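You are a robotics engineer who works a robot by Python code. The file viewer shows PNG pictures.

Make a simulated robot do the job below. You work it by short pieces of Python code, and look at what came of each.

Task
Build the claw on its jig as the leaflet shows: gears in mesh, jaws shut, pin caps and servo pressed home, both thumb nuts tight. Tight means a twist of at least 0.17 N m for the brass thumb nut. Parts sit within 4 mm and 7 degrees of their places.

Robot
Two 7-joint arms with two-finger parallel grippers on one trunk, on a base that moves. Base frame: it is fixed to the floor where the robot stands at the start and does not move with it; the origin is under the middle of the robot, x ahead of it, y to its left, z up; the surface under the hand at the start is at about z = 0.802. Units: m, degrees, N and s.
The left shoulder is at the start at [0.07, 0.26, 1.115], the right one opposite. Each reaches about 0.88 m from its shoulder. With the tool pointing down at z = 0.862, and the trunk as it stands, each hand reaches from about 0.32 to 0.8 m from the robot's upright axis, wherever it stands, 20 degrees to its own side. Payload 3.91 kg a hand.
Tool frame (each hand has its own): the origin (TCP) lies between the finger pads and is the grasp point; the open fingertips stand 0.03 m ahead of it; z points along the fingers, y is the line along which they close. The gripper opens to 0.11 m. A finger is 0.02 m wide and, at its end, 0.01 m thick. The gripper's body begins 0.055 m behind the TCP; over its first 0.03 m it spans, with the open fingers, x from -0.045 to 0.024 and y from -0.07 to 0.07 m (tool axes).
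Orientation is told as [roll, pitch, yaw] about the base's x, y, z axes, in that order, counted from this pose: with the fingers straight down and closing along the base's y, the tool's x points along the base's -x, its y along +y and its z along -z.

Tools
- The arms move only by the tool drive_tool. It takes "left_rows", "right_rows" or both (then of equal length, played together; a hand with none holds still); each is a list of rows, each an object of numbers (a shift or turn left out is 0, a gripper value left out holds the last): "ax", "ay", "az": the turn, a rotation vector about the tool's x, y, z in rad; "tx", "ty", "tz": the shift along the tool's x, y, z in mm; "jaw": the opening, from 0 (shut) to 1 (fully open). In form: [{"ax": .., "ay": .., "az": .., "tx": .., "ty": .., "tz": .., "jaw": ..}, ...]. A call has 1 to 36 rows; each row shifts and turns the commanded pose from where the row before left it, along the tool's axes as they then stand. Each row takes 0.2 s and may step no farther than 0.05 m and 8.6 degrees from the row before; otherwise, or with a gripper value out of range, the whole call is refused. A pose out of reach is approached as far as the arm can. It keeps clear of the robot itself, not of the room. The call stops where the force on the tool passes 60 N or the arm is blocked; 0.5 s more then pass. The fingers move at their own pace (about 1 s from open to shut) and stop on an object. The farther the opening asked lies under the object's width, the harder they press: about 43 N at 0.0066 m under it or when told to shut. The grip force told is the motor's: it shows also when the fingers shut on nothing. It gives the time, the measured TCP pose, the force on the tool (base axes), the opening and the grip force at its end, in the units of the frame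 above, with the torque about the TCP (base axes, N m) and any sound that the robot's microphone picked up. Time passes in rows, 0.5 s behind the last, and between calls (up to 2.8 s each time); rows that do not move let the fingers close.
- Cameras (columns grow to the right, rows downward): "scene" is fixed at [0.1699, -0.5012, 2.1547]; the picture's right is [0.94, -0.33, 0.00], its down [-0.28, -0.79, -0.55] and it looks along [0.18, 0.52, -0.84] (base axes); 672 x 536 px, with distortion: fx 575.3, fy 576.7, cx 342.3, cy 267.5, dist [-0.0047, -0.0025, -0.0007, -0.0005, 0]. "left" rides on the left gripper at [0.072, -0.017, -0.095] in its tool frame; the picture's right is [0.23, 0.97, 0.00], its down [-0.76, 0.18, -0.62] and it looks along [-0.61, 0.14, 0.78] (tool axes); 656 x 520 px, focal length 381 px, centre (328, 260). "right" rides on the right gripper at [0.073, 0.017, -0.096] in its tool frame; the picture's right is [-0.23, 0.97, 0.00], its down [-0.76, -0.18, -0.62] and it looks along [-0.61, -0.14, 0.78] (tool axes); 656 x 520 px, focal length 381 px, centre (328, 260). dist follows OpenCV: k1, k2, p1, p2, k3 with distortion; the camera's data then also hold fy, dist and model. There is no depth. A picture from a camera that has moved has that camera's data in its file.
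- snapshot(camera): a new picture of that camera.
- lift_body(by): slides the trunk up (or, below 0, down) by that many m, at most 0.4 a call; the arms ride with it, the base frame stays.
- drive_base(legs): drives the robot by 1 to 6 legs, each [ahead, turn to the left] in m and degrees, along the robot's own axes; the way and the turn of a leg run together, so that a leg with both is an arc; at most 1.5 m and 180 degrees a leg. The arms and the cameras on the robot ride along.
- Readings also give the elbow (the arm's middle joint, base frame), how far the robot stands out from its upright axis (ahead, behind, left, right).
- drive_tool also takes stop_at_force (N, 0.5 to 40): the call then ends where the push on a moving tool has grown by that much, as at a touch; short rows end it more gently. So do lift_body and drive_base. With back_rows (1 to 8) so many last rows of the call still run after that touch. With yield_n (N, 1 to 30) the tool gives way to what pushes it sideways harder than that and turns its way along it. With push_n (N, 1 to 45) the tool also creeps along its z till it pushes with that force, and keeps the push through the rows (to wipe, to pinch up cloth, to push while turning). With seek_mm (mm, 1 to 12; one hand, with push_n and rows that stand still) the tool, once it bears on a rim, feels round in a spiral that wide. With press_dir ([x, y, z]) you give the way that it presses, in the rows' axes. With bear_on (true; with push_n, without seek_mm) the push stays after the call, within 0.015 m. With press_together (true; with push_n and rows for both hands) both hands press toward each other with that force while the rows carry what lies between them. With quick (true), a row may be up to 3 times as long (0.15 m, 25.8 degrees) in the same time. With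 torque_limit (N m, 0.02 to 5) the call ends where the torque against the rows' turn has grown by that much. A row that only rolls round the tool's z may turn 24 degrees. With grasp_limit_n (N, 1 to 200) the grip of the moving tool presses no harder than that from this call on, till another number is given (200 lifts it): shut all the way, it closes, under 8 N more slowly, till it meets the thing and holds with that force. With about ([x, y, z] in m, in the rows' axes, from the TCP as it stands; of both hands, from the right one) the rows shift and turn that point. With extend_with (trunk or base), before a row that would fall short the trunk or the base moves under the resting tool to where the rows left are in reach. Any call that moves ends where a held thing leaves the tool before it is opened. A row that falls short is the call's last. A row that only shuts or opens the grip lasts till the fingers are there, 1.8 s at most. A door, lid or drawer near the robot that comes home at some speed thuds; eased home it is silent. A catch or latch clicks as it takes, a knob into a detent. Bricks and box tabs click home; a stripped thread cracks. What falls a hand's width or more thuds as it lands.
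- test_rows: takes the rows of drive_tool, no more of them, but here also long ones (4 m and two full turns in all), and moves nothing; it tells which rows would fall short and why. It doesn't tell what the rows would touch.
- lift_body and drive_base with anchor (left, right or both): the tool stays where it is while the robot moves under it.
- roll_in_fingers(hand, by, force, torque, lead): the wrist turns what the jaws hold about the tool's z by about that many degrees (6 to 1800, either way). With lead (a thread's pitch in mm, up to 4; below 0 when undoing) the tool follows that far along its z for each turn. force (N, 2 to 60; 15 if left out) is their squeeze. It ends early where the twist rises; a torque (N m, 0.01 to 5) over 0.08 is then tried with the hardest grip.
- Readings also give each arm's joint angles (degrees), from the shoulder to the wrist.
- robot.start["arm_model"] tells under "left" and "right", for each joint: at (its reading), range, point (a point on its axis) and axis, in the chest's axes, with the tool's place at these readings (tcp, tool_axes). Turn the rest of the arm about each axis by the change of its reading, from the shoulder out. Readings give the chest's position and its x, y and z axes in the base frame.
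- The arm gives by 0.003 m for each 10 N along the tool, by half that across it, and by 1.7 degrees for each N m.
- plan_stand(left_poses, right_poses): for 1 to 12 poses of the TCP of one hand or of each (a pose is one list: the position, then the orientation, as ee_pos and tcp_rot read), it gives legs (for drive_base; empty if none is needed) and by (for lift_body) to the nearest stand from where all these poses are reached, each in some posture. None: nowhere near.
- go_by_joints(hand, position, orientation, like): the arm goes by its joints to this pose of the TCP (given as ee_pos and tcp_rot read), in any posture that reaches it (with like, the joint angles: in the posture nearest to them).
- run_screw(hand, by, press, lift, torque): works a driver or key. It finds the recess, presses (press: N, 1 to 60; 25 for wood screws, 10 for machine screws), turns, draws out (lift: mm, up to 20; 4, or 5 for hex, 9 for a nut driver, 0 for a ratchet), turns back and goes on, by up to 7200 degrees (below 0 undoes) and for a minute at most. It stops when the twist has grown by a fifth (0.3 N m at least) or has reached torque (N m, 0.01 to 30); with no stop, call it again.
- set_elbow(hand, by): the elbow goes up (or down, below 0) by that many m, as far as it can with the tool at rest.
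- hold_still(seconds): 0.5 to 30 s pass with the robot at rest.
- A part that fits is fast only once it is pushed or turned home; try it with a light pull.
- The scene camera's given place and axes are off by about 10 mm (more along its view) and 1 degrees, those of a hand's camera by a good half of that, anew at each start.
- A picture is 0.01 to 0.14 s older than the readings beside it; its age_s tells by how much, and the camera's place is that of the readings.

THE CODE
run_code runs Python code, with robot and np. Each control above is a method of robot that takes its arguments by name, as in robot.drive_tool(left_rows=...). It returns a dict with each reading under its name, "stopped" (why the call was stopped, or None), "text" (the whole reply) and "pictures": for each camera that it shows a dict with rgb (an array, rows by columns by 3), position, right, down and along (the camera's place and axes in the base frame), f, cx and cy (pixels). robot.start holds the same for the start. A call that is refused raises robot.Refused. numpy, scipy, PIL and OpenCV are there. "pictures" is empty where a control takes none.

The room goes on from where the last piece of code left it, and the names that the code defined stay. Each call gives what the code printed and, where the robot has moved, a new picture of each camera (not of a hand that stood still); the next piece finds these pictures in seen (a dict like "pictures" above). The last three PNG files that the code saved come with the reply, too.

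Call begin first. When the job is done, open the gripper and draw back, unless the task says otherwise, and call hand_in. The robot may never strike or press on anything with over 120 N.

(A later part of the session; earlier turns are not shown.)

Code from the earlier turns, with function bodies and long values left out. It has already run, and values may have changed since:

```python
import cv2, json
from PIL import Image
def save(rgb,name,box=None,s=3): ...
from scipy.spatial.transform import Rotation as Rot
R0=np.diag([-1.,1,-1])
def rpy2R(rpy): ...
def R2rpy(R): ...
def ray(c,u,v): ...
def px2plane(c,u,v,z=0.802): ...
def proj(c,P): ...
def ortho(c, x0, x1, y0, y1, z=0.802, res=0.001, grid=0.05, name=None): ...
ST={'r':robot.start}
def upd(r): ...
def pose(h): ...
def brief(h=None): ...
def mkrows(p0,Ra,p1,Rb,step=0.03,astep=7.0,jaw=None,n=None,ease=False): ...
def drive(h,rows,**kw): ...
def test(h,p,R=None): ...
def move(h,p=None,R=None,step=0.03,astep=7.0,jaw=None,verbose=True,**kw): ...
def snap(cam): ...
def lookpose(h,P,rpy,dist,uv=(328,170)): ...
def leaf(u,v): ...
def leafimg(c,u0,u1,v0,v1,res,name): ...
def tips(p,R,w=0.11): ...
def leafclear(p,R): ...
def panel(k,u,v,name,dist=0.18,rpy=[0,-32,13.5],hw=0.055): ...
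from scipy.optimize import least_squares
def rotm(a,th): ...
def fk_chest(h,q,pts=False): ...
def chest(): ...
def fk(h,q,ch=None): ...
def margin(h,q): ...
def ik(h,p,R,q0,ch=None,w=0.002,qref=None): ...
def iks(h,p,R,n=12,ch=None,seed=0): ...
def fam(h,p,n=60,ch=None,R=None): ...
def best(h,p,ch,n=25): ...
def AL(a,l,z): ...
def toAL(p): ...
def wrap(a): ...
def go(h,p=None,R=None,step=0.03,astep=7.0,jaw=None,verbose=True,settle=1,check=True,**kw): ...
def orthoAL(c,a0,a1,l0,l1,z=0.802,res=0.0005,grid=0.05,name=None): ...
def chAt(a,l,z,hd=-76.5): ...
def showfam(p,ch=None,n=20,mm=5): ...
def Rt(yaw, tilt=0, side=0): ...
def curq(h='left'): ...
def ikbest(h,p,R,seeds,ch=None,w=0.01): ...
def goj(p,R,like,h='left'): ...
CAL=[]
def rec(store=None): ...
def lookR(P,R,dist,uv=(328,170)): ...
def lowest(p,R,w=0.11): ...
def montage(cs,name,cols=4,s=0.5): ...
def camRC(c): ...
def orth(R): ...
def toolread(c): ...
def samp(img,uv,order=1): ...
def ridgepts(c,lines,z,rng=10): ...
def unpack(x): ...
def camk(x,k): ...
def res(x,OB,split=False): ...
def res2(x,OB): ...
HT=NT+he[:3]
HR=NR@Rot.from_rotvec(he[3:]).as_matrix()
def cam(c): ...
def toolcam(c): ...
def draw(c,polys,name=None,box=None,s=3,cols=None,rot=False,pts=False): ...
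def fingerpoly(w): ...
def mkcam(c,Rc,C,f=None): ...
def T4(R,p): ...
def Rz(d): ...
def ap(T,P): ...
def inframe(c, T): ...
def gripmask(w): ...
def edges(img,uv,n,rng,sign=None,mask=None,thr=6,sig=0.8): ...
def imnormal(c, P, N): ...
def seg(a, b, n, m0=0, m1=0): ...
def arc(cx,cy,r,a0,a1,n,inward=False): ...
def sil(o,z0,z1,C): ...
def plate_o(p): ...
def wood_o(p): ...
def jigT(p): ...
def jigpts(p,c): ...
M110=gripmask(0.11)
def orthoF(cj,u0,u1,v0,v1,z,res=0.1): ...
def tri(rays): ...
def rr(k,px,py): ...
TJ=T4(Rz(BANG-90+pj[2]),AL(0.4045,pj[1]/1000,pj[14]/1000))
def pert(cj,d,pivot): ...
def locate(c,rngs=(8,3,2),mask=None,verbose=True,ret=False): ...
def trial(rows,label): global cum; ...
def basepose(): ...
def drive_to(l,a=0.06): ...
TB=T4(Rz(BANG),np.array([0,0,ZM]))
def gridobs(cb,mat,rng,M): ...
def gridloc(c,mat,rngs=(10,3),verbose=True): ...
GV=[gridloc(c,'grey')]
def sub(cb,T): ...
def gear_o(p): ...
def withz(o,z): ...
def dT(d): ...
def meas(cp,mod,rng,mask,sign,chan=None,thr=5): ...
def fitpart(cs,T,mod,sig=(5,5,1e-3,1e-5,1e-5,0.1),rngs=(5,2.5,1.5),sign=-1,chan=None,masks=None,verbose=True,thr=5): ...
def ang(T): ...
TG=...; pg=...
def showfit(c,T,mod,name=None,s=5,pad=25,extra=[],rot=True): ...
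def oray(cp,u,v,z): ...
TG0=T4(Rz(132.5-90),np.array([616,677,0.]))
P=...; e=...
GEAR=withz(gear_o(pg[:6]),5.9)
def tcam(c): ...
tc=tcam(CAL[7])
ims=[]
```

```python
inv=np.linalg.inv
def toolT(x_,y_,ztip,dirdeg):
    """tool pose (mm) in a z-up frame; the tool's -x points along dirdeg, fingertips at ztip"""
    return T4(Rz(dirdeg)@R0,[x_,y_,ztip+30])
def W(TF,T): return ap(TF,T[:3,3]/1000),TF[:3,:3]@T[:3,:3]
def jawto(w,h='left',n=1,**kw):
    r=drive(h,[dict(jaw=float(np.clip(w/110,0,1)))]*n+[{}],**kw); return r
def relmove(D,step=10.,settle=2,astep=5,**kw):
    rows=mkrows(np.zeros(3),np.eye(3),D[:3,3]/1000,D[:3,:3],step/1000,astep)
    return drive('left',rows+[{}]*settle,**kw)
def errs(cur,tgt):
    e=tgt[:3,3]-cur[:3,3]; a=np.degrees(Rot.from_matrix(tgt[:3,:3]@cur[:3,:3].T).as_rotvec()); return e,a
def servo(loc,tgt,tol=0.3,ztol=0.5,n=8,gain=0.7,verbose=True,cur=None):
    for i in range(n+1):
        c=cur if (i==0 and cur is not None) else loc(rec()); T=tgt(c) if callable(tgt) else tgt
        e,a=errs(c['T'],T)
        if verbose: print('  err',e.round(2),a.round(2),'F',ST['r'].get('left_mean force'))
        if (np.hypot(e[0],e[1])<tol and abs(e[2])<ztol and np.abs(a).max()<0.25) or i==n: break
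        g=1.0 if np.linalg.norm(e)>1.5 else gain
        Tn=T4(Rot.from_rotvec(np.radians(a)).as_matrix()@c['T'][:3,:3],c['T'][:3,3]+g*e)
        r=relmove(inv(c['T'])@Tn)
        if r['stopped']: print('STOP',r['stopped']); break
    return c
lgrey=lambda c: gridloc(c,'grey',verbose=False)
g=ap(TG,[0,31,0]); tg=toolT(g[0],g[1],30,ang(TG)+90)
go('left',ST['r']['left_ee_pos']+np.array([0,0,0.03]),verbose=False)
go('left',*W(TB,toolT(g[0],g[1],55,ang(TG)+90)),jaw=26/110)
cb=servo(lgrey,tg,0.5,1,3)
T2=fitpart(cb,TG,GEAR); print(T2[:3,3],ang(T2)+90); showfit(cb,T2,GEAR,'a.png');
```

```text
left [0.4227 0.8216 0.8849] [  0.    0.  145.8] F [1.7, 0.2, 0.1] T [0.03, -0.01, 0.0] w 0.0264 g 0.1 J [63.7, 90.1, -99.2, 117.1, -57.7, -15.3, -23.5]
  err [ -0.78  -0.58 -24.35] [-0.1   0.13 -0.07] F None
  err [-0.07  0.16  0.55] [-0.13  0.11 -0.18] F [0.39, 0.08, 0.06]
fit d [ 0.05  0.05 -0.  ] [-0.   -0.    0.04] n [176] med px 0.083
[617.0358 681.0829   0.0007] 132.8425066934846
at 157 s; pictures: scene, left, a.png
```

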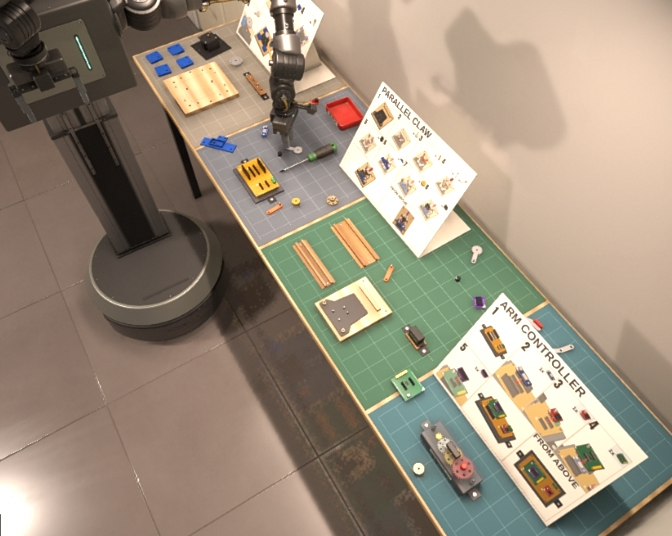

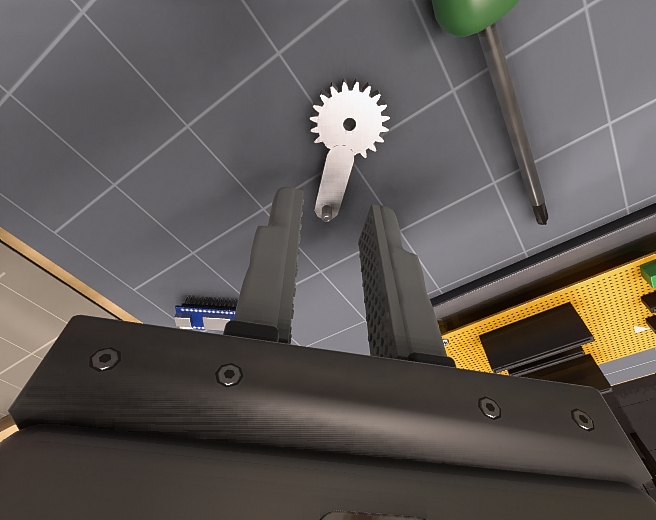

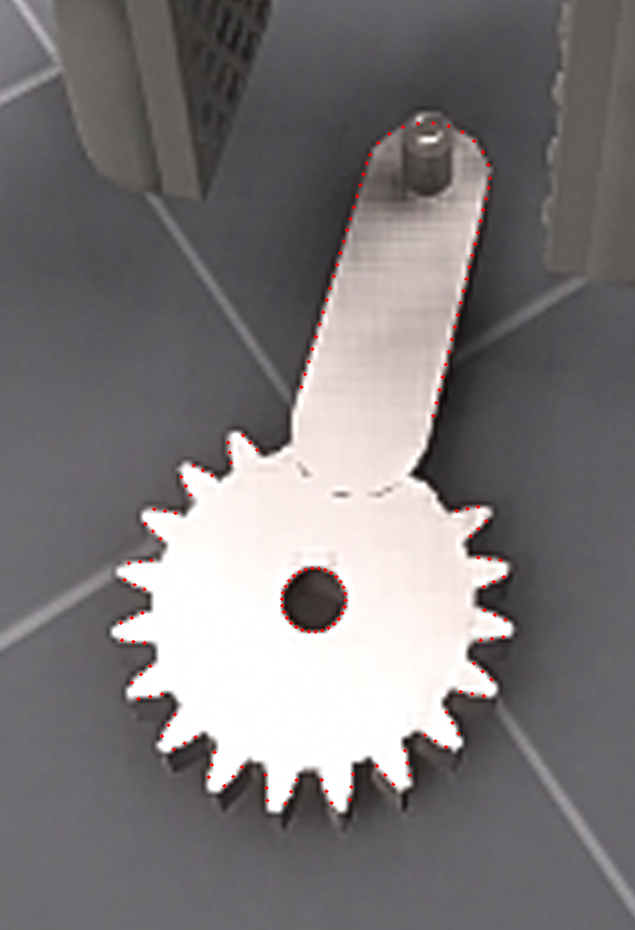

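```python
TG=T2; g=ap(TG,[0,31,0])
cb=servo(lgrey,toolT(g[0],g[1],4,ang(TG)+90),0.5,0.7,2,cur=cb)
for i in range(8):
    r=drive('left',[dict(tz=0.8),{},{},{}]); cb=lgrey(rec()); print(i,'tip z',round(cb['T'][2,3]-30,2),r['left_mean force'])
    if r['left_mean force'][2]>1.5: break
```

```text
err [ -0.08   0.22 -25.45] [-0.13  0.11 -0.14] F [0.39, 0.08, 0.06]
  err [ 1.01 -0.29  0.31] [ 0.14 -0.24  0.37] F [0.2, -0.46, -0.65]
  err [ 0.62  0.44 -0.84] [ 0.03  0.46 -0.15] F [-0.05, -0.04, 0.04]
0 tip z 3.75 [0.01, -0.3, -0.26]
1 tip z 2.45 [-0.02, 0.21, -0.3]
2 tip z 2.5 [-0.09, 0.24, 0.0]
3 tip z 1.27 [-0.07, 0.25, 0.29]
4 tip z 0.73 [0.33, 0.07, 2.25]
at 163 s; pictures: scene, left
```

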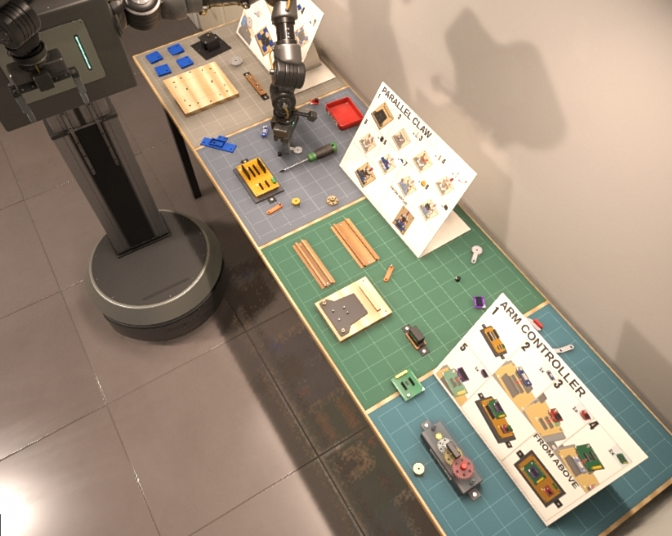

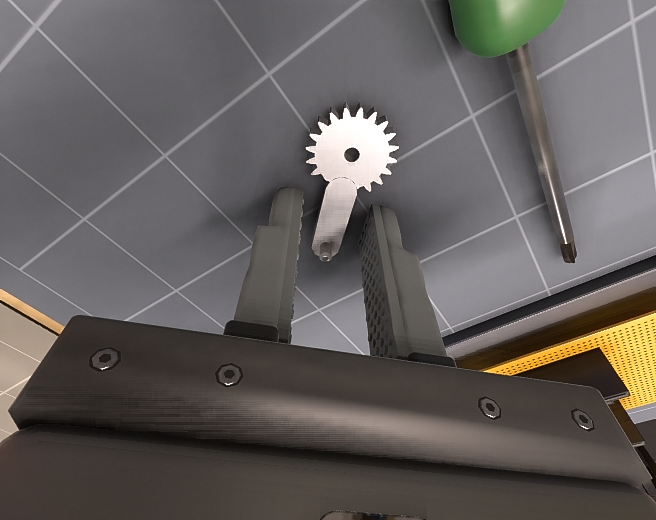

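```python
r=drive('left',[dict(tz=-1.2),{},{}]); cb=lgrey(rec()); print(errs(cb['T'],toolT(g[0],g[1],1.5,ang(TG)+90)))
r=drive('left',[dict(jaw=0),{},{},{}],grasp_limit_n=30); brief('left')
cb=lgrey(rec()); T2=fitpart(cb,TG,GEAR); H=inv(cb['T'])@T2
def showH(H): print('in tool',H[:3,3].round(2),'rot',np.degrees(Rot.from_matrix(H[:3,:3]@(R0@Rz(-90)).T).as_rotvec()).round(2))
showH(H); print('tip z',cb['T'][2,3]-30)
r=relmove(T4(np.eye(3),[0,0,-25]),step=5); brief('left')
c=rec(); tc=tcam(c)
H1=fitpart(tc,H,GEAR); showH(H1)
H2=fitpart(tc,H,GEAR,sig=(1,1,0.5,0.02,0.02,0.05)); showH(H2)
showfit(tc,H1,GEAR,'a.png');
```

```text
(array([0.62  , 0.0469, 0.0464]), array([ 0.0281,  0.4293, -0.142 ]))
left [0.4224 0.8202 0.8331] [ -0.4   0.2 145.9] F [-1.0, 0.1, 0.4] T [0.01, -0.01, 0.01] w 0.0109 g 24.9 J [57.2, 84.9, -102.7, 110.9, -47.4, -17.7, -26.5]
fit d [-0.05  0.25 -0.  ] [-0.   -0.   -0.06] n [126] med px 0.104
in tool [30.63  0.03 31.28] rot [-0.28 -0.29  0.23]
tip z 1.1242845085494082
left [0.4218 0.8217 0.8578] [ -0.4   0.2 145.9] F [-0.9, -0.8, -1.1] T [0.04, -0.01, -0.01] w 0.0109 g 24.8 J [59.4, 87.5, -100.3, 114.2, -52.3, -17.1, -24.9]
fit d [ 0.    0.01 -0.  ] [-0.   -0.    0.03] n [126] med px 0.124
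in tool [30.62  0.03 31.28] rot [-0.28 -0.29  0.2 ]
fit d [-0.02  0.15 -0.34] [ 0.04 -0.21 -0.02] n [126] med px 0.116
in tool [30.48  0.06 31.61] rot [-0.07 -0.32  0.26]
at 167 s; pictures: scene, left, a.png
```

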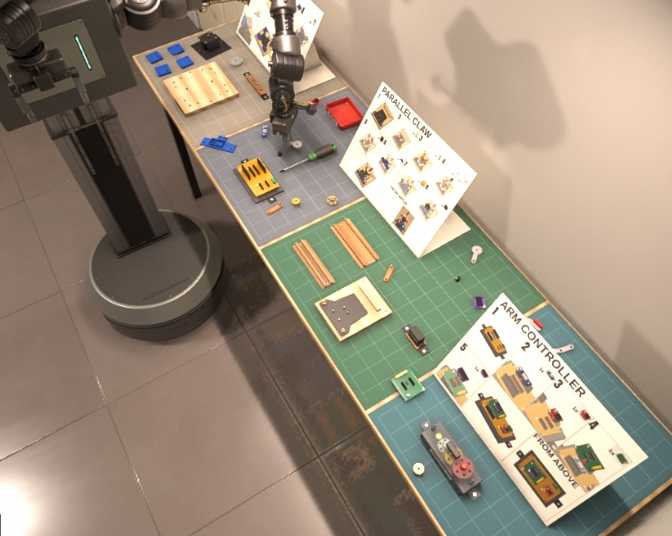

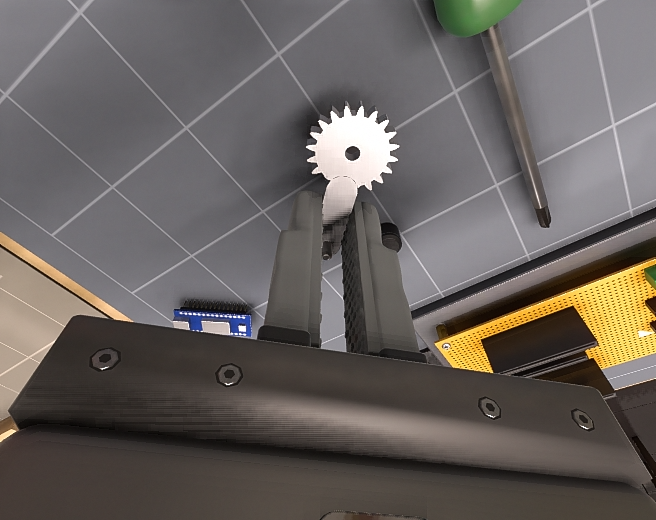

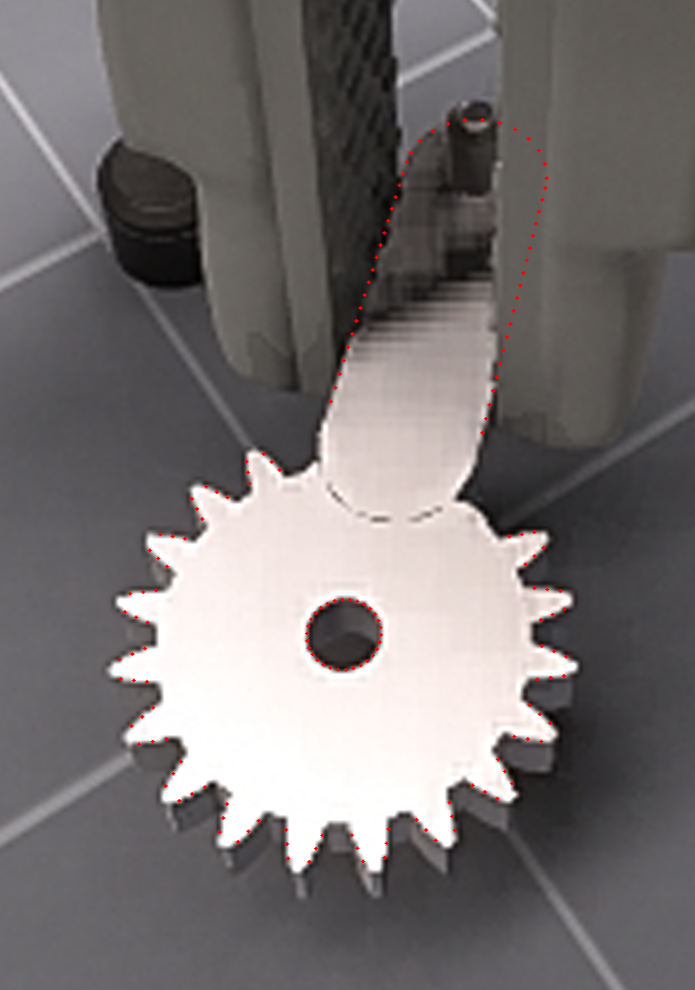

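```python
H=H1
go('left',np.array(ST['r']['left_ee_pos'])+[0,0,0.10],verbose=False)
go('left',AL(0.46,0.62,0.96),Rt(50,0))
drive_to(0.48)
ALPHA=35.
def partT(u,v,z,a): return T4(Rz(a),[u,v,z])
tgt=partT(-15.2,0,35,ALPHA)@inv(H)
go('left',*W(TJ,tgt),settle=3)
def heldmask(tc,H,polys):
    m=np.zeros((520,656),np.uint8)
    for P in polys: cv2.fillConvexPoly(m,cv2.convexHull(np.round(proj(tc,ap(H,P))).astype(np.int32)),1)
    return cv2.dilate(m,np.ones((7,7),np.uint8))>0
def cyl(x_,y_,r,z0,z1): return np.vstack([withz(arc(x_,y_,r,0,345,24),z)[:,:3] for z in(z0,z1)])
GEARP=[cyl(0,0,17,0,6),np.vstack([cyl(0,15,6,0,6),cyl(0,42,6,0,14)])]
c=rec(); HM=heldmask(tcam(c),H,GEARP); cj=locate(c,mask=HM)
H1=fitpart(tcam(c),H,GEAR); showH(H1)
print(cj['T']@H1)
```

```text
left [0.3098 0.709  0.9613] [ 0.   0.2 50. ] F [-0.3, 0.5, 0.1] T [0.01, -0.03, 0.02] w 0.0109 g 25.0 J [89.4, 68.6, -107.0, 130.0, -76.4, -11.3, -82.1]
base [0.065 0.482 0.283] None
left [0.3894 0.2164 0.885 ] [ 0.1  0.3 48.1] F [-0.8, -0.5, -0.4] T [-0.02, -0.01, 0.0] w 0.0109 g 25.1 J [80.5, 58.0, -113.1, 123.8, -65.7, -21.1, -83.1]
loc corr [0.45 0.04 0.61] [-0.   -0.07 -0.02] n 198 494 med 0.049
fit d [ 0.04 -0.01 -0.  ] [-0.   -0.    0.08] n [126] med px 0.148
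in tool [30.63 -0.02 31.28] rot [-0.28 -0.29  0.12]
[[  0.819   -0.5738   0.0035 -14.6616]
 [  0.5738   0.819    0.003   -1.3685]
 [ -0.0046  -0.0005   1.      33.5744]
 [  0.       0.       0.       1.    ]]
at 177 s; pictures: scene, right, left
```

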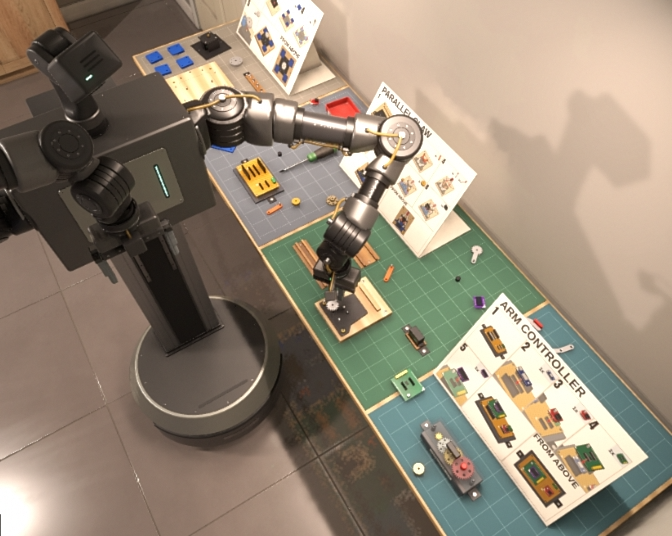

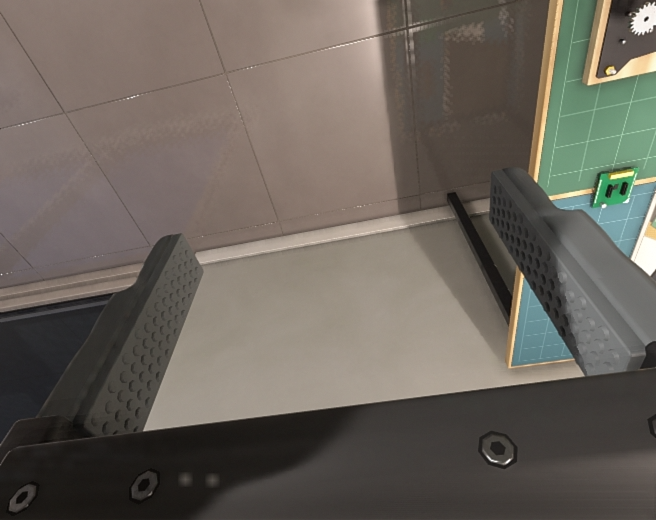

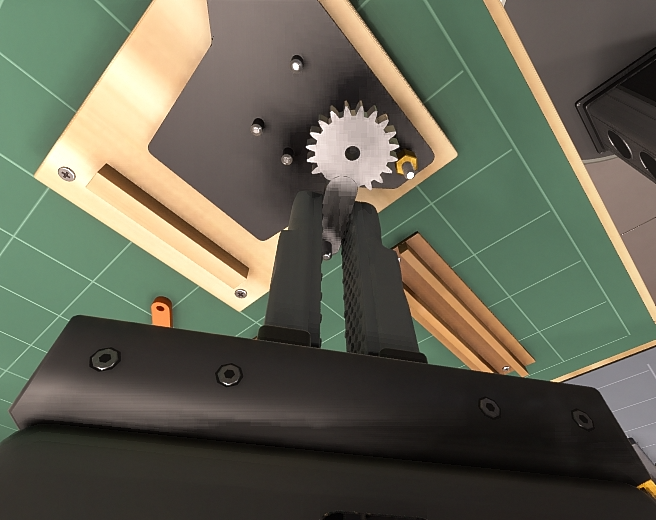

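```python
def ljig(c): return locate(c,mask=HM,verbose=False)
def fmean():
    r=ST['r']; F=np.array(r.get('left_mean force') or r['left_wrist_force']); return TJ[:3,:3].T@F
def partnow(cj): return cj['T']@H
def report(cj,Tt,tag=''):
    e,a=errs(partnow(cj),Tt); P=partnow(cj)
    print(tag,'z',round(P[2,3],2),'exy',e[:2].round(2),'ea',a.round(2),'F',fmean().round(1),'M',ST['r']['left_torque']); return e,a
def stepto(cj,Tt,dz,gain,again=0.7,settle=3):
    P=partnow(cj); e,a=errs(P,Tt)
    Pn=T4(Rot.from_rotvec(np.radians(a)*again).as_matrix()@P[:3,:3],P[:3,3]+np.r_[gain*e[:2],dz])
    r=relmove(inv(cj['T'])@Pn@inv(H),step=6,settle=settle)
    if r['stopped']: print('STOP',r['stopped'])
    return ljig(rec())
def hover(Tt,z,tol=0.25,n=10,cj=None):
    cj=cj or ljig(rec())
    for i in range(n):
        e,a=report(cj,Tt,'hover'); dz=z-partnow(cj)[2,3]
        if np.hypot(*e[:2])<tol and abs(dz)<0.8 and np.abs(a).max()<0.3: break
        if dz<-4: cj=stepto(cj,Tt,dz+2,1.0,1.0)
        else: cj=stepto(cj,Tt,dz*0.7,0.6)
    return cj
def descend(Tt,zend,cj,dz=1.0,fmax=3.5,gain=0.5,n=25,fl=0.0):
    for i in range(n):
        z=partnow(cj)[2,3]
        if z<zend+0.15: break
        cj=stepto(cj,Tt,-min(dz,max(z-zend,0.4)),gain); report(cj,Tt,'down')
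        F=fmean()
        if F[2]>fmax or np.hypot(*F[:2])>6: print('force'); break
    return cj
Tt=partT(-15.2,0,0,ALPHA)
cj=hover(Tt,11,cj=cj)
cj=descend(Tt,0.2,cj)
```

```text
hover z 33.57 exy [-0.5   1.39] ea [ 0.17 -0.2   0.07] F [ 0.3 -0.5 -0.7] M [-0.02, -0.01, 0.0]
hover z 13.31 exy [ 0.08 -1.84] ea [-0.34  0.07 -0.03] F [ 0.1 -0.  -0.5] M [0.01, 0.01, -0.01]
hover z 11.93 exy [-0.29 -0.84] ea [ 0.31  0.15 -0.02] F [ 0.1 -0.2 -0.3] M [-0.01, -0.01, 0.0]
hover z 11.28 exy [ 0.49 -0.39] ea [-0.04  0.07 -0.01] F [ 0.2 -0.1 -0.6] M [0.0, 0.01, -0.02]
hover z 11.28 exy [ 0.52 -0.49] ea [-0.04  0.07 -0.02] F [ 0.2  0.  -0.2] M [-0.01, 0.0, 0.02]
hover z 11.04 exy [-0.44 -0.06] ea [-0.04  0.07 -0.  ] F [-0.2 -0.2 -0.3] M [0.03, 0.0, 0.0]
hover z 10.75 exy [0.87 0.05] ea [-0.04  0.06 -0.02] F [-0.2 -0.2 -0. ] M [-0.02, 0.01, 0.0]
hover z 10.78 exy [0.79 0.07] ea [-0.03  0.07 -0.02] F [-0.  -0.1 -0.1] M [0.02, 0.02, -0.01]
hover z 11.42 exy [-0.82  0.12] ea [-0.04  0.07 -0.01] F [0.  0.4 0.2] M [-0.02, 0.01, 0.0]
hover z 10.52 exy [-0.46  0.04] ea [-0.03  0.06 -0.01] F [-0.2  0.3 -0.1] M [-0.02, -0.02, -0.01]
down z 10.38 exy [ 0.76 -0.13] ea [ 0.06 -0.33 -0.04] F [ 0.1  0.  -0.1] M [0.01, 0.01, 0.0]
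down z 8.91 exy [-0.43  0.42] ea [ 0.06 -0.32 -0.01] F [ 0.8  0.3 -0.3] M [-0.03, -0.01, 0.0]
down z 7.88 exy [-0.75 -0.17] ea [-0.06  0.32 -0.03] F [ 0.3  0.1 -0.3] M [-0.02, 0.0, 0.0]
down z 7.31 exy [-0.18 -0.37] ea [-0.02  0.04 -0.01] F [-0.2 -0.5 -0.2] M [0.0, -0.01, 0.02]
down z 6.19 exy [-0.14 -0.19] ea [0.01 0.03 0.03] F [-0.2 -0.7  0.3] M [0.0, 0.04, -0.04]
down z 5.02 exy [-0.18 -0.17] ea [0.   0.03 0.01] F [-0.4 -0.6 -0. ] M [-0.04, 0.03, -0.02]
down z 3.79 exy [-0.22 -0.14] ea [-0.01  0.03  0.01] F [-0.4 -0.3  0.1] M [0.03, 0.0, -0.07]
down z 2.54 exy [-0.2  -0.16] ea [-0.02  0.02  0.01] F [-0.3 -0.5  0.1] M [-0.01, 0.03, -0.01]
down z 2.43 exy [-0.23 -0.15] ea [-0.01  0.03  0.02] F [-0.3 -0.6  0.2] M [0.01, 0.03, -0.01]
down z 1.12 exy [-0.2  -0.18] ea [-0.02  0.01  0.  ] F [-0.2 -0.6 -0.3] M [-0.03, 0.0, 0.0]
down z -0.04 exy [-0.17 -0.19] ea [-0.02  0.02  0.01] F [-0.5 -0.4 -0.1] M [0.0, 0.0, -0.03]
at 197 s; pictures: scene, left
```

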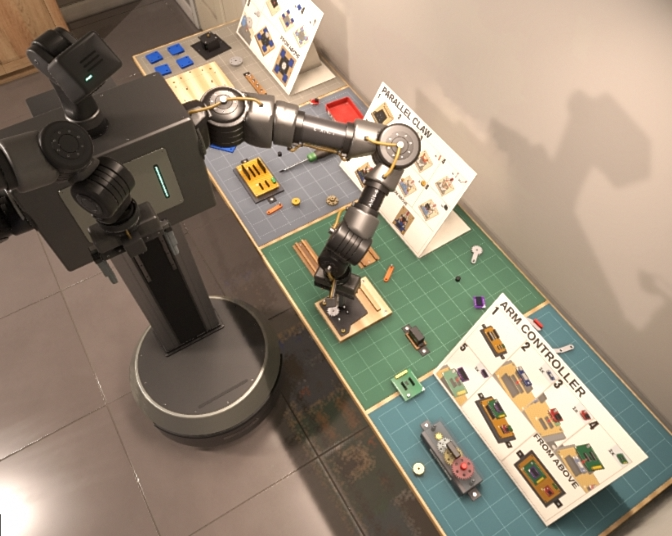

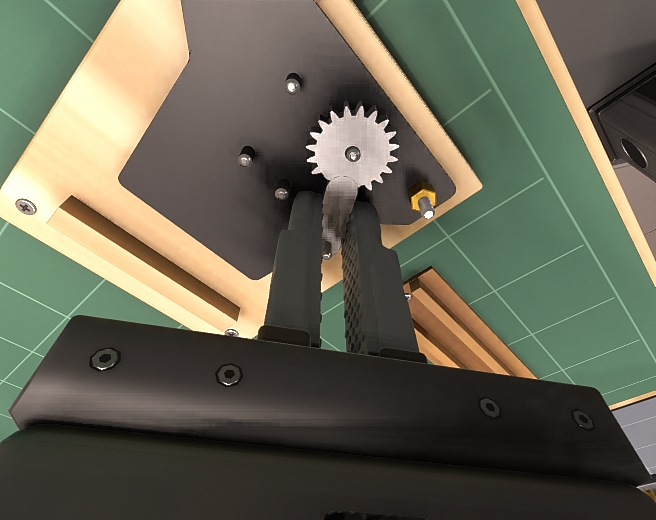

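```python
r=jawto(17); brief('left')
r=relmove(T4(np.eye(3),[0,0,-20]),step=4); r=relmove(T4(np.eye(3),[0,0,-20]),step=10); brief('left')
cj=locate(rec()); GLT=fitpart(cj,Tt,GEAR); print(GLT[:3,3],ang(GLT)); showfit(cj,GLT,GEAR,'a.png');
```

```text
left [0.3916 0.2172 0.8527] [ 0.   0.3 47.9] F [-0.2, -0.5, 0.2] T [0.03, -0.03, -0.02] w 0.0169 g 0.1 J [75.4, 57.1, -113.1, 119.1, -61.3, -23.5, -87.9]
left [0.3905 0.2178 0.8927] [ 0.   0.3 47.9] F [1.0, -0.8, 0.7] T [-0.02, 0.03, -0.04] w 0.0169 g 0.0 J [82.2, 58.6, -113.8, 125.1, -66.2, -20.4, -82.4]
loc corr [-1.03  0.1  -0.04] [-0.04  0.04  0.04] n 203 543 med 0.043
fit d [ 0.3  -0.01  0.  ] [-0.   -0.   -0.04] n [165] med px 0.122
[-14.9509   0.1593   0.    ] 34.96205163545011
at 201 s; pictures: scene, left, a.png
```

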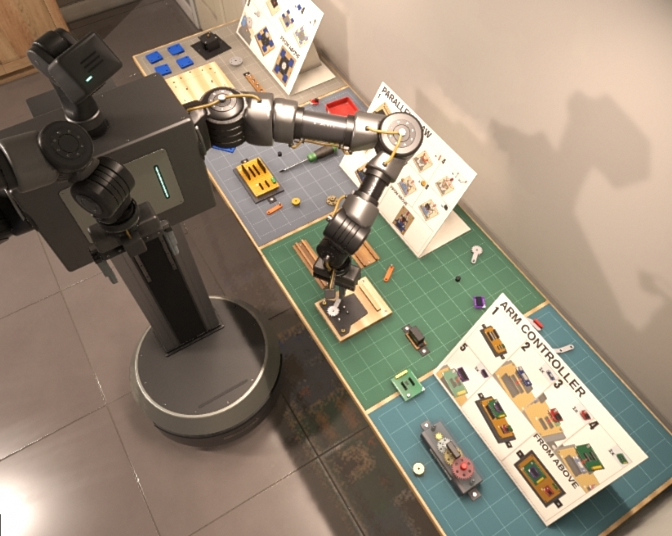

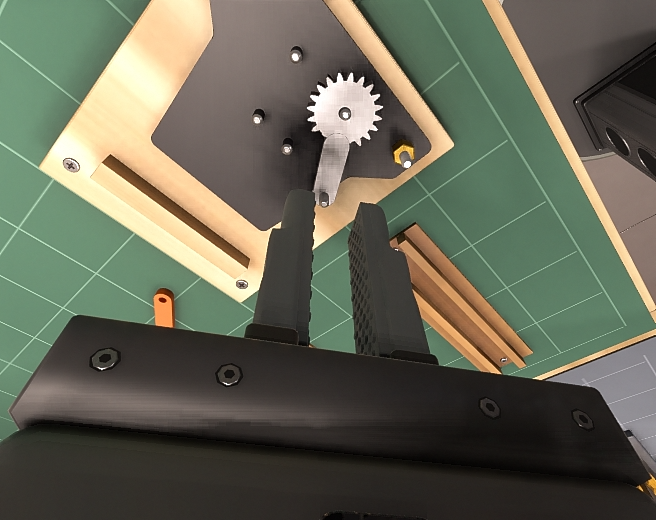

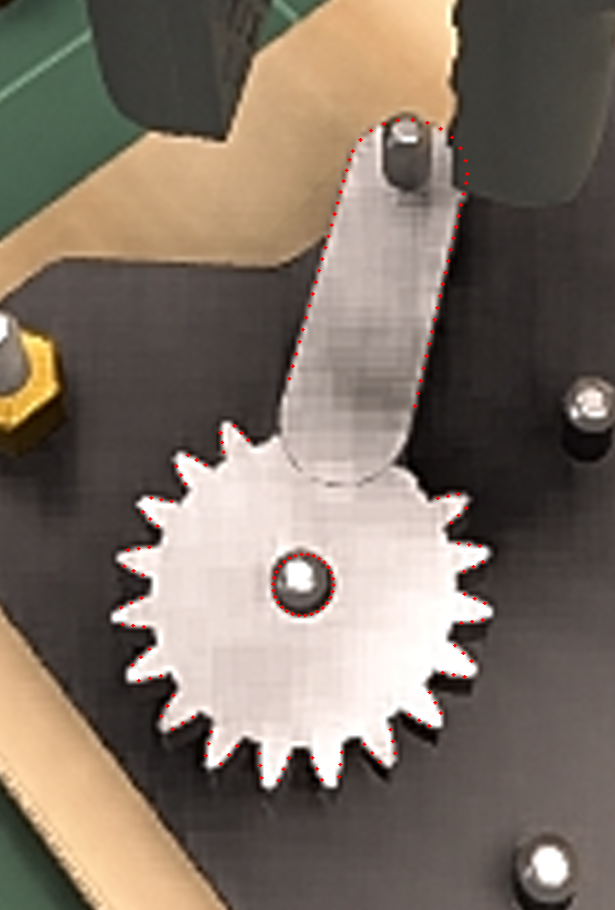

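```python
go('left',AL(0.47,0.14,0.97),Rt(60,0),jaw=1,verbose=False)
go('left',AL(0.56,0.20,0.99),Rt(70,0))
drive_to(0.24,0.09)
go('left',AL(0.70,-0.02,0.98),Rt(70,0),settle=3)
cb=gridloc(rec(),'green'); V1=cb
orthoAL(cam(cb['raw']),0.6,1.0,-0.2,0.3,z=0.805,res=0.0005,name='a.png');
```

```text
left [0.4991 0.3189 0.9913] [ 0.  -0.2 69.9] F [-0.2, 0.8, -0.1] T [-0.01, 0.01, -0.02] w 0.1102 g 0.0 J [97.4, 88.8, -108.7, 132.9, -81.7, -7.6, -79.9]
base [ 0.086  0.242 -0.317] None
left [0.687  0.1384 0.9786] [ 0.   0.1 70.3] F [-1.0, 0.3, -0.4] T [-0.01, -0.02, -0.02] w 0.1102 g 0.1 J [82.6, 100.0, -97.2, 111.8, -76.1, -4.1, -111.2]
grid corr [-0.   -0.74 -1.42] [ 0.09 -0.09 -0.09] n 1239 med 0.042
at 210 s; pictures: scene, right, left, a.png
```

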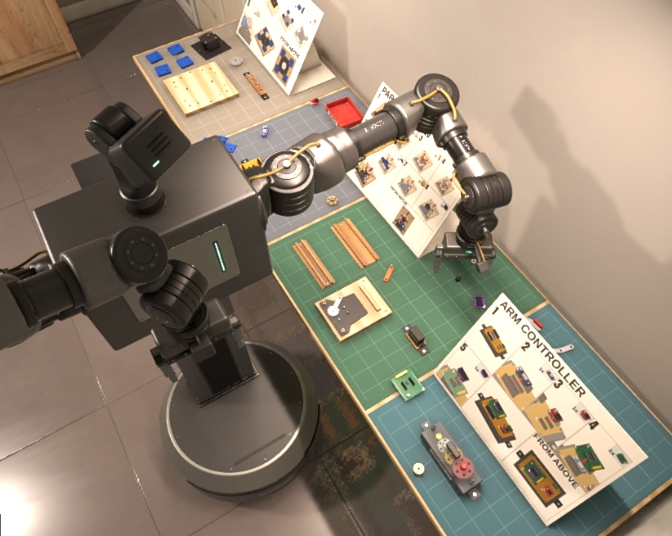

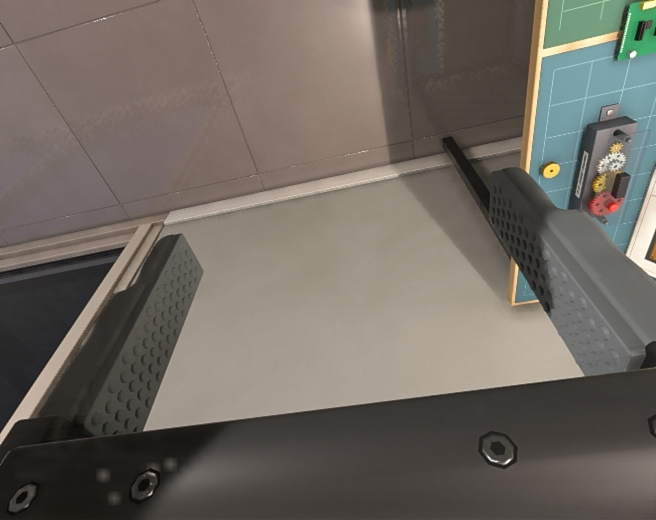

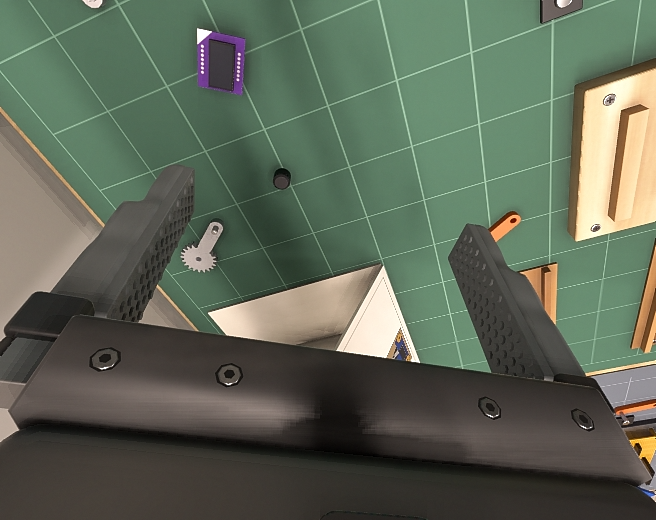

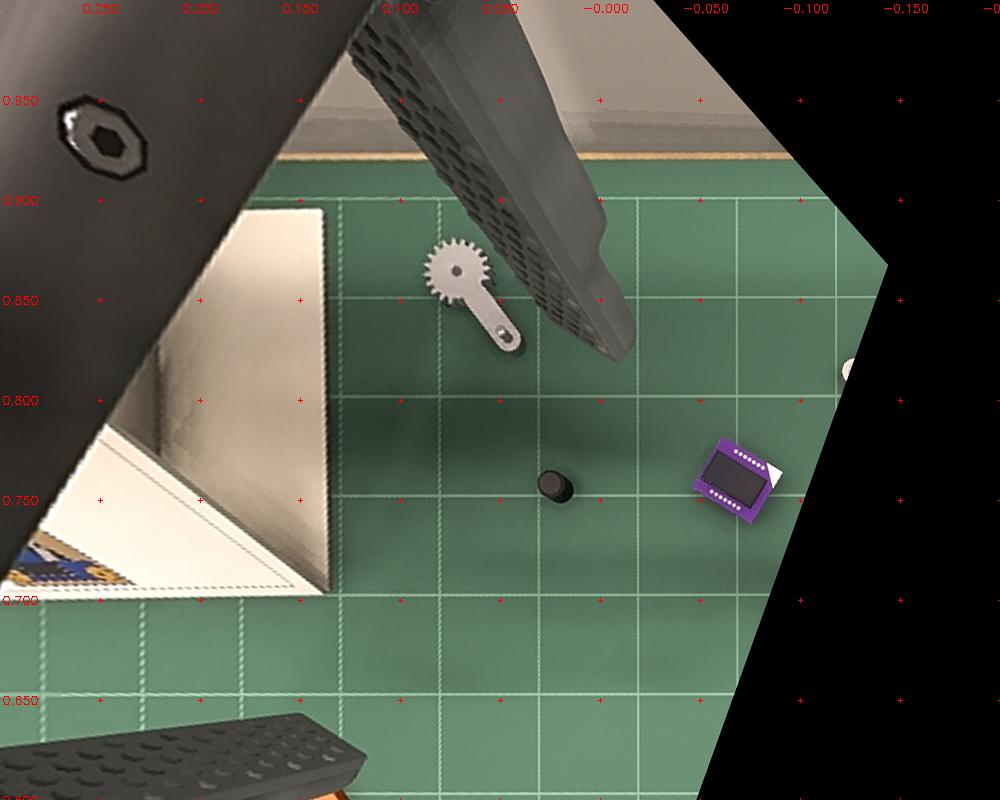

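```python
TG=T4(Rz(217.8-90),[865.5,72,0]); TG=fitpart(cb,TG,GEAR); print(TG[:3,3],ang(TG)+90); showfit(cb,TG,GEAR,'a.png');
def board(a0,l0,l1,a1=None,h=0.26):
    a1=a0+0.15 if a1 is None else a1
    S,L=np.meshgrid(np.linspace(0,1,30),np.linspace(l0,l1,40)); return np.c_[(a0+(a1-a0)*S).ravel(),L.ravel(),(0.802+h*S).ravel()]
BOARDS=np.vstack([board(0.703,0.135,0.555),board(0.535,-0.60,-0.17,0.69)])
def clearance(q,ch=None):
    p,R,P=fk('left',q,ch); P=np.array([toAL(x_) for x_ in P]); t=toAL(p); out={}
    camp=toAL(p+R@HT)
    for nm,(A,B) in dict(upper=(P[1],P[3]),fore=(P[3],P[5]),hand=(P[5],t),cam=(camp,camp)).items():
        S=A+np.linspace(0,1,20)[:,None]*(B-A); out[nm]=round(np.linalg.norm(S[:,None]-BOARDS[None],axis=2).min(),3)
    out['wall']=round(0.935-max(P[:,0].max(),camp[0]),3); return out
g=ap(TG,[0,35,0]); tg=toolT(g[0],g[1],1.5,ang(TG)-90)
for zt in (1.5,40,120):
    p,R=W(TB,toolT(g[0],g[1],zt,ang(TG)-90)); q,e=ik('left',p,R,curq(),w=1e-3,qref=curq()); print(q.round(),e,clearance(q))
print(test('left',*W(TB,toolT(g[0],g[1],40,ang(TG)-90))))
```

```text
fit d [-0.67  4.17  0.  ] [-0.   -0.   -0.46] n [163] med px 0.091
[862.6179  68.9161   0.    ] 217.33754862299378
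[  62.   91. -119.   75.  -34.   13. -151.] 4.312725969608363e-06 {'upper': np.float64(0.253), 'fore': np.float64(0.076), 'hand': np.float64(0.087), 'cam': np.float64(0.155), 'wall': np.float64(0.1)}
[  69.   96. -116.   79.  -44.   10. -156.] 3.616225610439162e-06 {'upper': np.float64(0.266), 'fore': np.float64(0.082), 'hand': np.float64(0.087), 'cam': np.float64(0.157), 'wall': np.float64(0.1)}
[  75.  104. -101.   84.  -65.    6. -161.] 3.1771284626030965e-06 {'upper': np.float64(0.283), 'fore': np.float64(0.12), 'hand': np.float64(0.087), 'cam': np.float64(0.166), 'wall': np.float64(0.1)}
every row is in reach
at 210 s; pictures: scene, a.png
```

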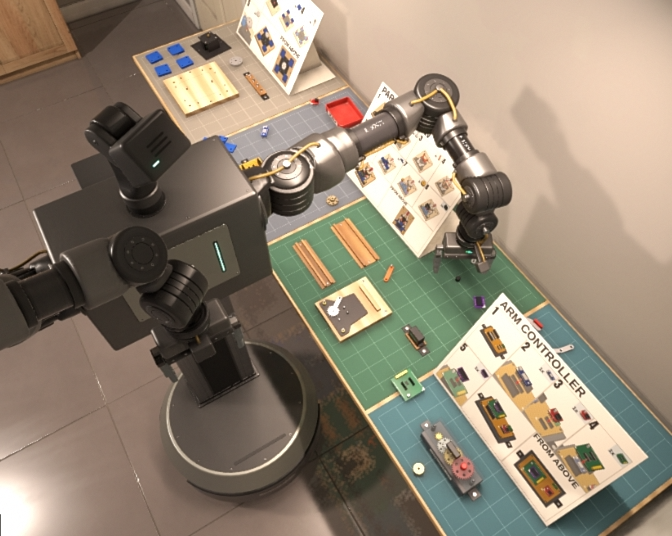

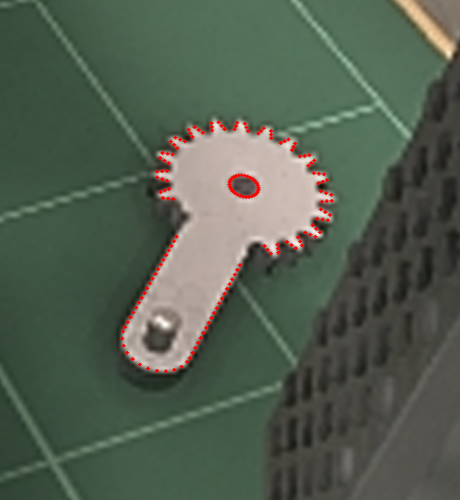

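```python
def toolTt(x_,y_,ztip,dirdeg,tilt):
    """as toolT, leaned about the closing axis; ztip is the lowest fingertip edge"""
    R=rpy2R([0,tilt,dirdeg]); tip=np.array([x_,y_,ztip+10*abs(np.sin(np.radians(tilt)))])
    return T4(R,tip-R[:,2]*30)
lgreen=lambda c: gridloc(c,'green',verbose=False)
g=ap(TG,[0,33,0]); D0=ang(TG)-90
for zt in (1.5,40,120):
    p,R=W(TB,toolTt(g[0],g[1],zt,D0,-8)); q,e=ik('left',p,R,curq(),w=1e-3,qref=curq()); print(q.round(),e,clearance(q))
go('left',*W(TB,toolTt(g[0]-30,g[1]-25,90,D0,-8)),jaw=28/110,step=0.02)
go('left',*W(TB,toolTt(g[0],g[1],35,D0,-8)),step=0.01,settle=3,stop_at_force=6)
print(clearance(curq()))
cb=lgreen(rec()); TG=fitpart(cb,TG,GEAR); print(TG[:3,3],ang(TG)+90)
```

```text
[  63.   90. -117.   79.  -40.    2. -149.] 3.437706886959026e-06 {'upper': np.float64(0.251), 'fore': np.float64(0.098), 'hand': np.float64(0.101), 'cam': np.float64(0.165), 'wall': np.float64(0.117)}
[  69.   95. -113.   83.  -50.   -0. -152.] 2.947276077255924e-06 {'upper': np.float64(0.264), 'fore': np.float64(0.104), 'hand': np.float64(0.099), 'cam': np.float64(0.167), 'wall': np.float64(0.117)}
[  75.  102. -100.   88.  -69.   -4. -156.] 2.592617714504287e-06 {'upper': np.float64(0.281), 'fore': np.float64(0.137), 'hand': np.float64(0.093), 'cam': np.float64(0.162), 'wall': np.float64(0.117)}
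left [0.7784 0.2011 0.9258] [-0.1 -8.  50. ] F [-0.2, 0.4, 0.4] T [0.02, 0.05, 0.01] w 0.036 g 0.0 J [71.4, 99.1, -100.1, 92.8, -65.5, -5.4, -148.7]
left [0.8028 0.2303 0.8656] [ 0.1 -8.3 50.2] F [0.9, 0.1, 0.5] T [-0.02, -0.02, 0.01] w 0.0287 g 0.1 J [64.7, 94.9, -109.5, 83.0, -49.5, -0.2, -152.2]
{'upper': np.float64(0.259), 'fore': np.float64(0.104), 'hand': np.float64(0.101), 'cam': np.float64(0.168), 'wall': np.float64(0.117)}
fit d [0.04 0.05 0.  ] [-0.   -0.    0.02] n [140] med px 0.077
[862.5558  68.9169   0.    ] 217.35616426531243
at 216 s; pictures: scene, left
```

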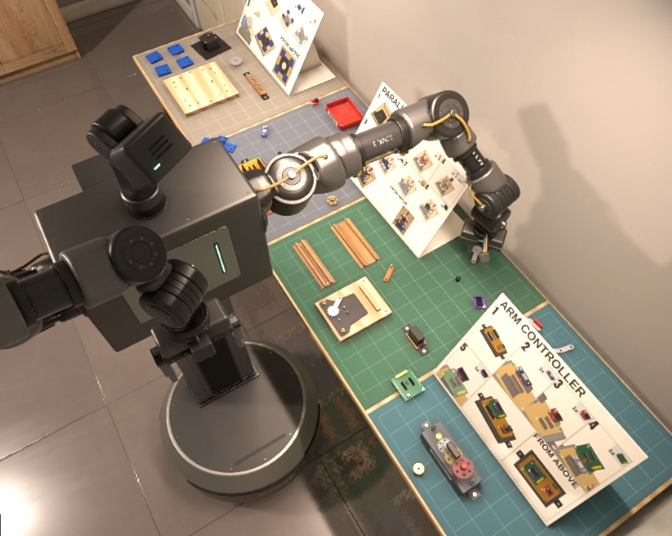

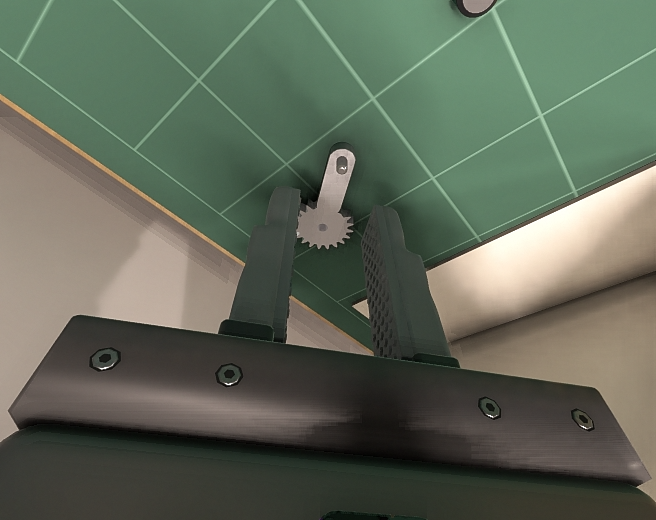

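```python
def down_to(loc,tg,cb,first=3.0,verbose=True):
    """straight approach to tool pose tg: stop short, look, then finish"""
    t1=tg.copy(); t1[2,3]+=first
    r=relmove(inv(cb['T'])@t1,step=5,stop_at_force=8)
    if r['stopped']: print('STOP',r['stopped']); brief('left'); return None
    cb=loc(rec())
    for i in range(4):
        e,a=errs(cb['T'],tg)
        if verbose: print('  e',e.round(2),a.round(2),ST['r'].get('left_mean force'))
        if abs(e[2])<0.55 and np.hypot(*e[:2])<1.2 and ST['r']['left_mean force'][2]<1.2: break
        Tn=T4(Rot.from_rotvec(np.radians(a)*0.7).as_matrix()@cb['T'][:3,:3],cb['T'][:3,3]+e*[0.6,0.6,0.85])
        relmove(inv(cb['T'])@Tn,settle=3); cb=loc(rec())
    return cb
def grip(f=30):
    r=drive('left',[dict(jaw=0),{},{},{}],grasp_limit_n=f); brief('left'); return r
def up(d,step=6,**kw):
    p,R=pose('left'); return relmove(T4(np.eye(3),R.T@[0,0,d]),step=step,**kw)
g=ap(TG,[0,33,0])
cb=down_to(lgreen,toolTt(g[0],g[1],1.5,D0,-8),cb)
grip()
cb=lgreen(rec()); H=inv(cb['T'])@TG
up(35); brief('left')
tc=tcam(rec()); showfit(tc,H,GEAR,'a.png');
```

```text
e [-0.38 -0.16 -3.5 ] [-0.11  0.18  0.04] [-0.29, 0.1, -0.11]
  e [ 0.   -0.16  0.09] [ 0.12 -0.55  0.03] [0.59, -0.21, -0.4]
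left [0.8012 0.2324 0.8359] [ 0.3 -7.7 50.2] F [-0.7, -0.9, 1.7] T [0.03, -0.06, 0.0] w 0.011 g 27.1 J [60.7, 91.2, -113.3, 79.5, -42.1, 2.5, -150.4]
left [0.8015 0.2318 0.8704] [ 0.3 -7.6 50.2] F [-0.1, -0.1, -0.5] T [0.0, -0.02, 0.0] w 0.011 g 26.9 J [63.3, 95.6, -107.6, 83.3, -50.0, 0.7, -152.6]
at 222 s; pictures: scene, left, a.png
```

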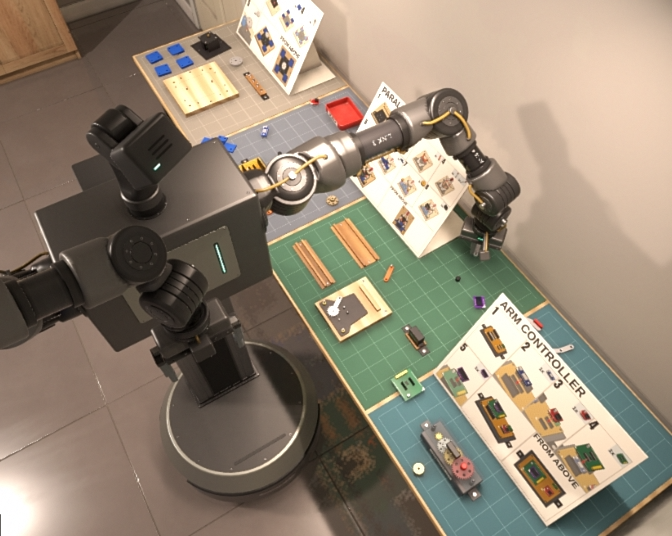

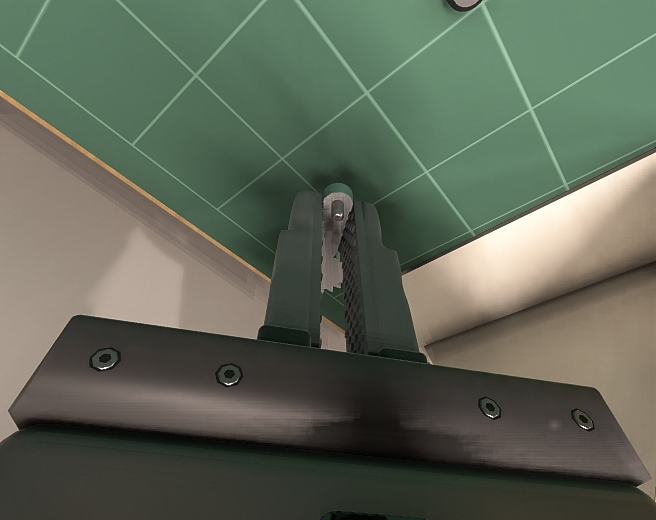

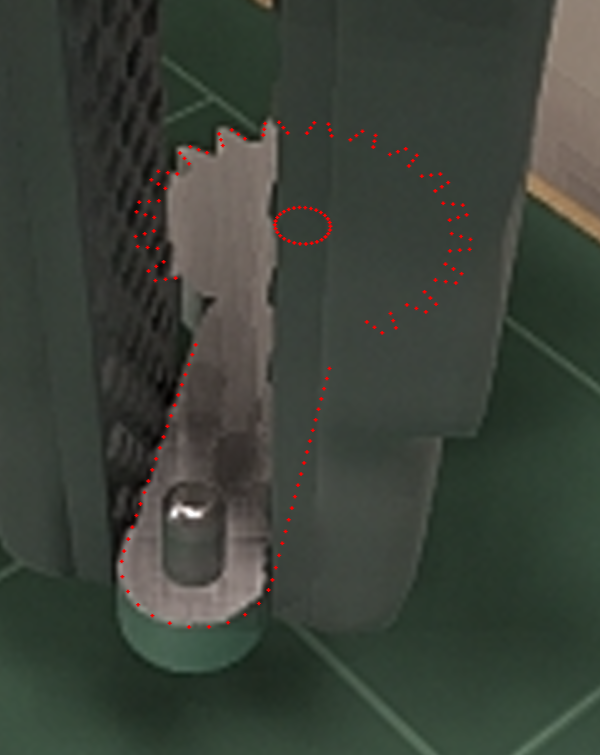

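```python
def benchT(a,l,z,d): return T4(Rz(d-90),[a,l,z])   # part pointing along d (from the bench's depth axis)
def ctrT(a,l,z,d,v): return benchT(a,l,z,d)@T4(np.eye(3),[0,-v,0])
go('left',*W(TB,ctrT(740,10,50,217,33)@inv(H)),step=0.02,verbose=False)
go('left',*W(TB,ctrT(630,30,45,310,33)@inv(H)),step=0.02,verbose=False)
go('left',*W(TB,ctrT(630,30,25,400,33)@inv(H)),step=0.02,settle=3)
def setdown(loc,Tp,H,w=26,first=3):
    cb=loc(rec()); cb=down_to(loc,Tp@T4(np.eye(3),[0,0,0.3])@inv(H),cb,first)
    jawto(w); up(15,step=4); up(25); brief('left')
Tp=ctrT(630,30,0,40,33); setdown(lgreen,Tp,H)
```

```text
left [0.6115 0.1736 0.8598] [   0.3   -7.4 -127.3] F [0.1, -0.9, -0.2] T [0.0, 0.0, 0.01] w 0.011 g 26.8 J [55.6, 98.0, -107.7, 117.5, -34.1, -12.4, 49.3]
  e [ 0.99  0.53 -3.92] [ 0.13  0.02 -0.41] [-0.15, -0.12, -0.26]
  e [ 0.25  0.03 -0.44] [ 0.29 -0.11  0.1 ] [-0.32, 0.05, -0.08]
left [0.6097 0.1736 0.8762] [   0.4   -8.  -127.4] F [0.1, 0.5, -0.4] T [-0.04, 0.01, -0.04] w 0.0258 g 0.0 J [55.8, 100.7, -104.4, 120.0, -37.2, -11.5, 49.9]
at 237 s; pictures: scene, left
```

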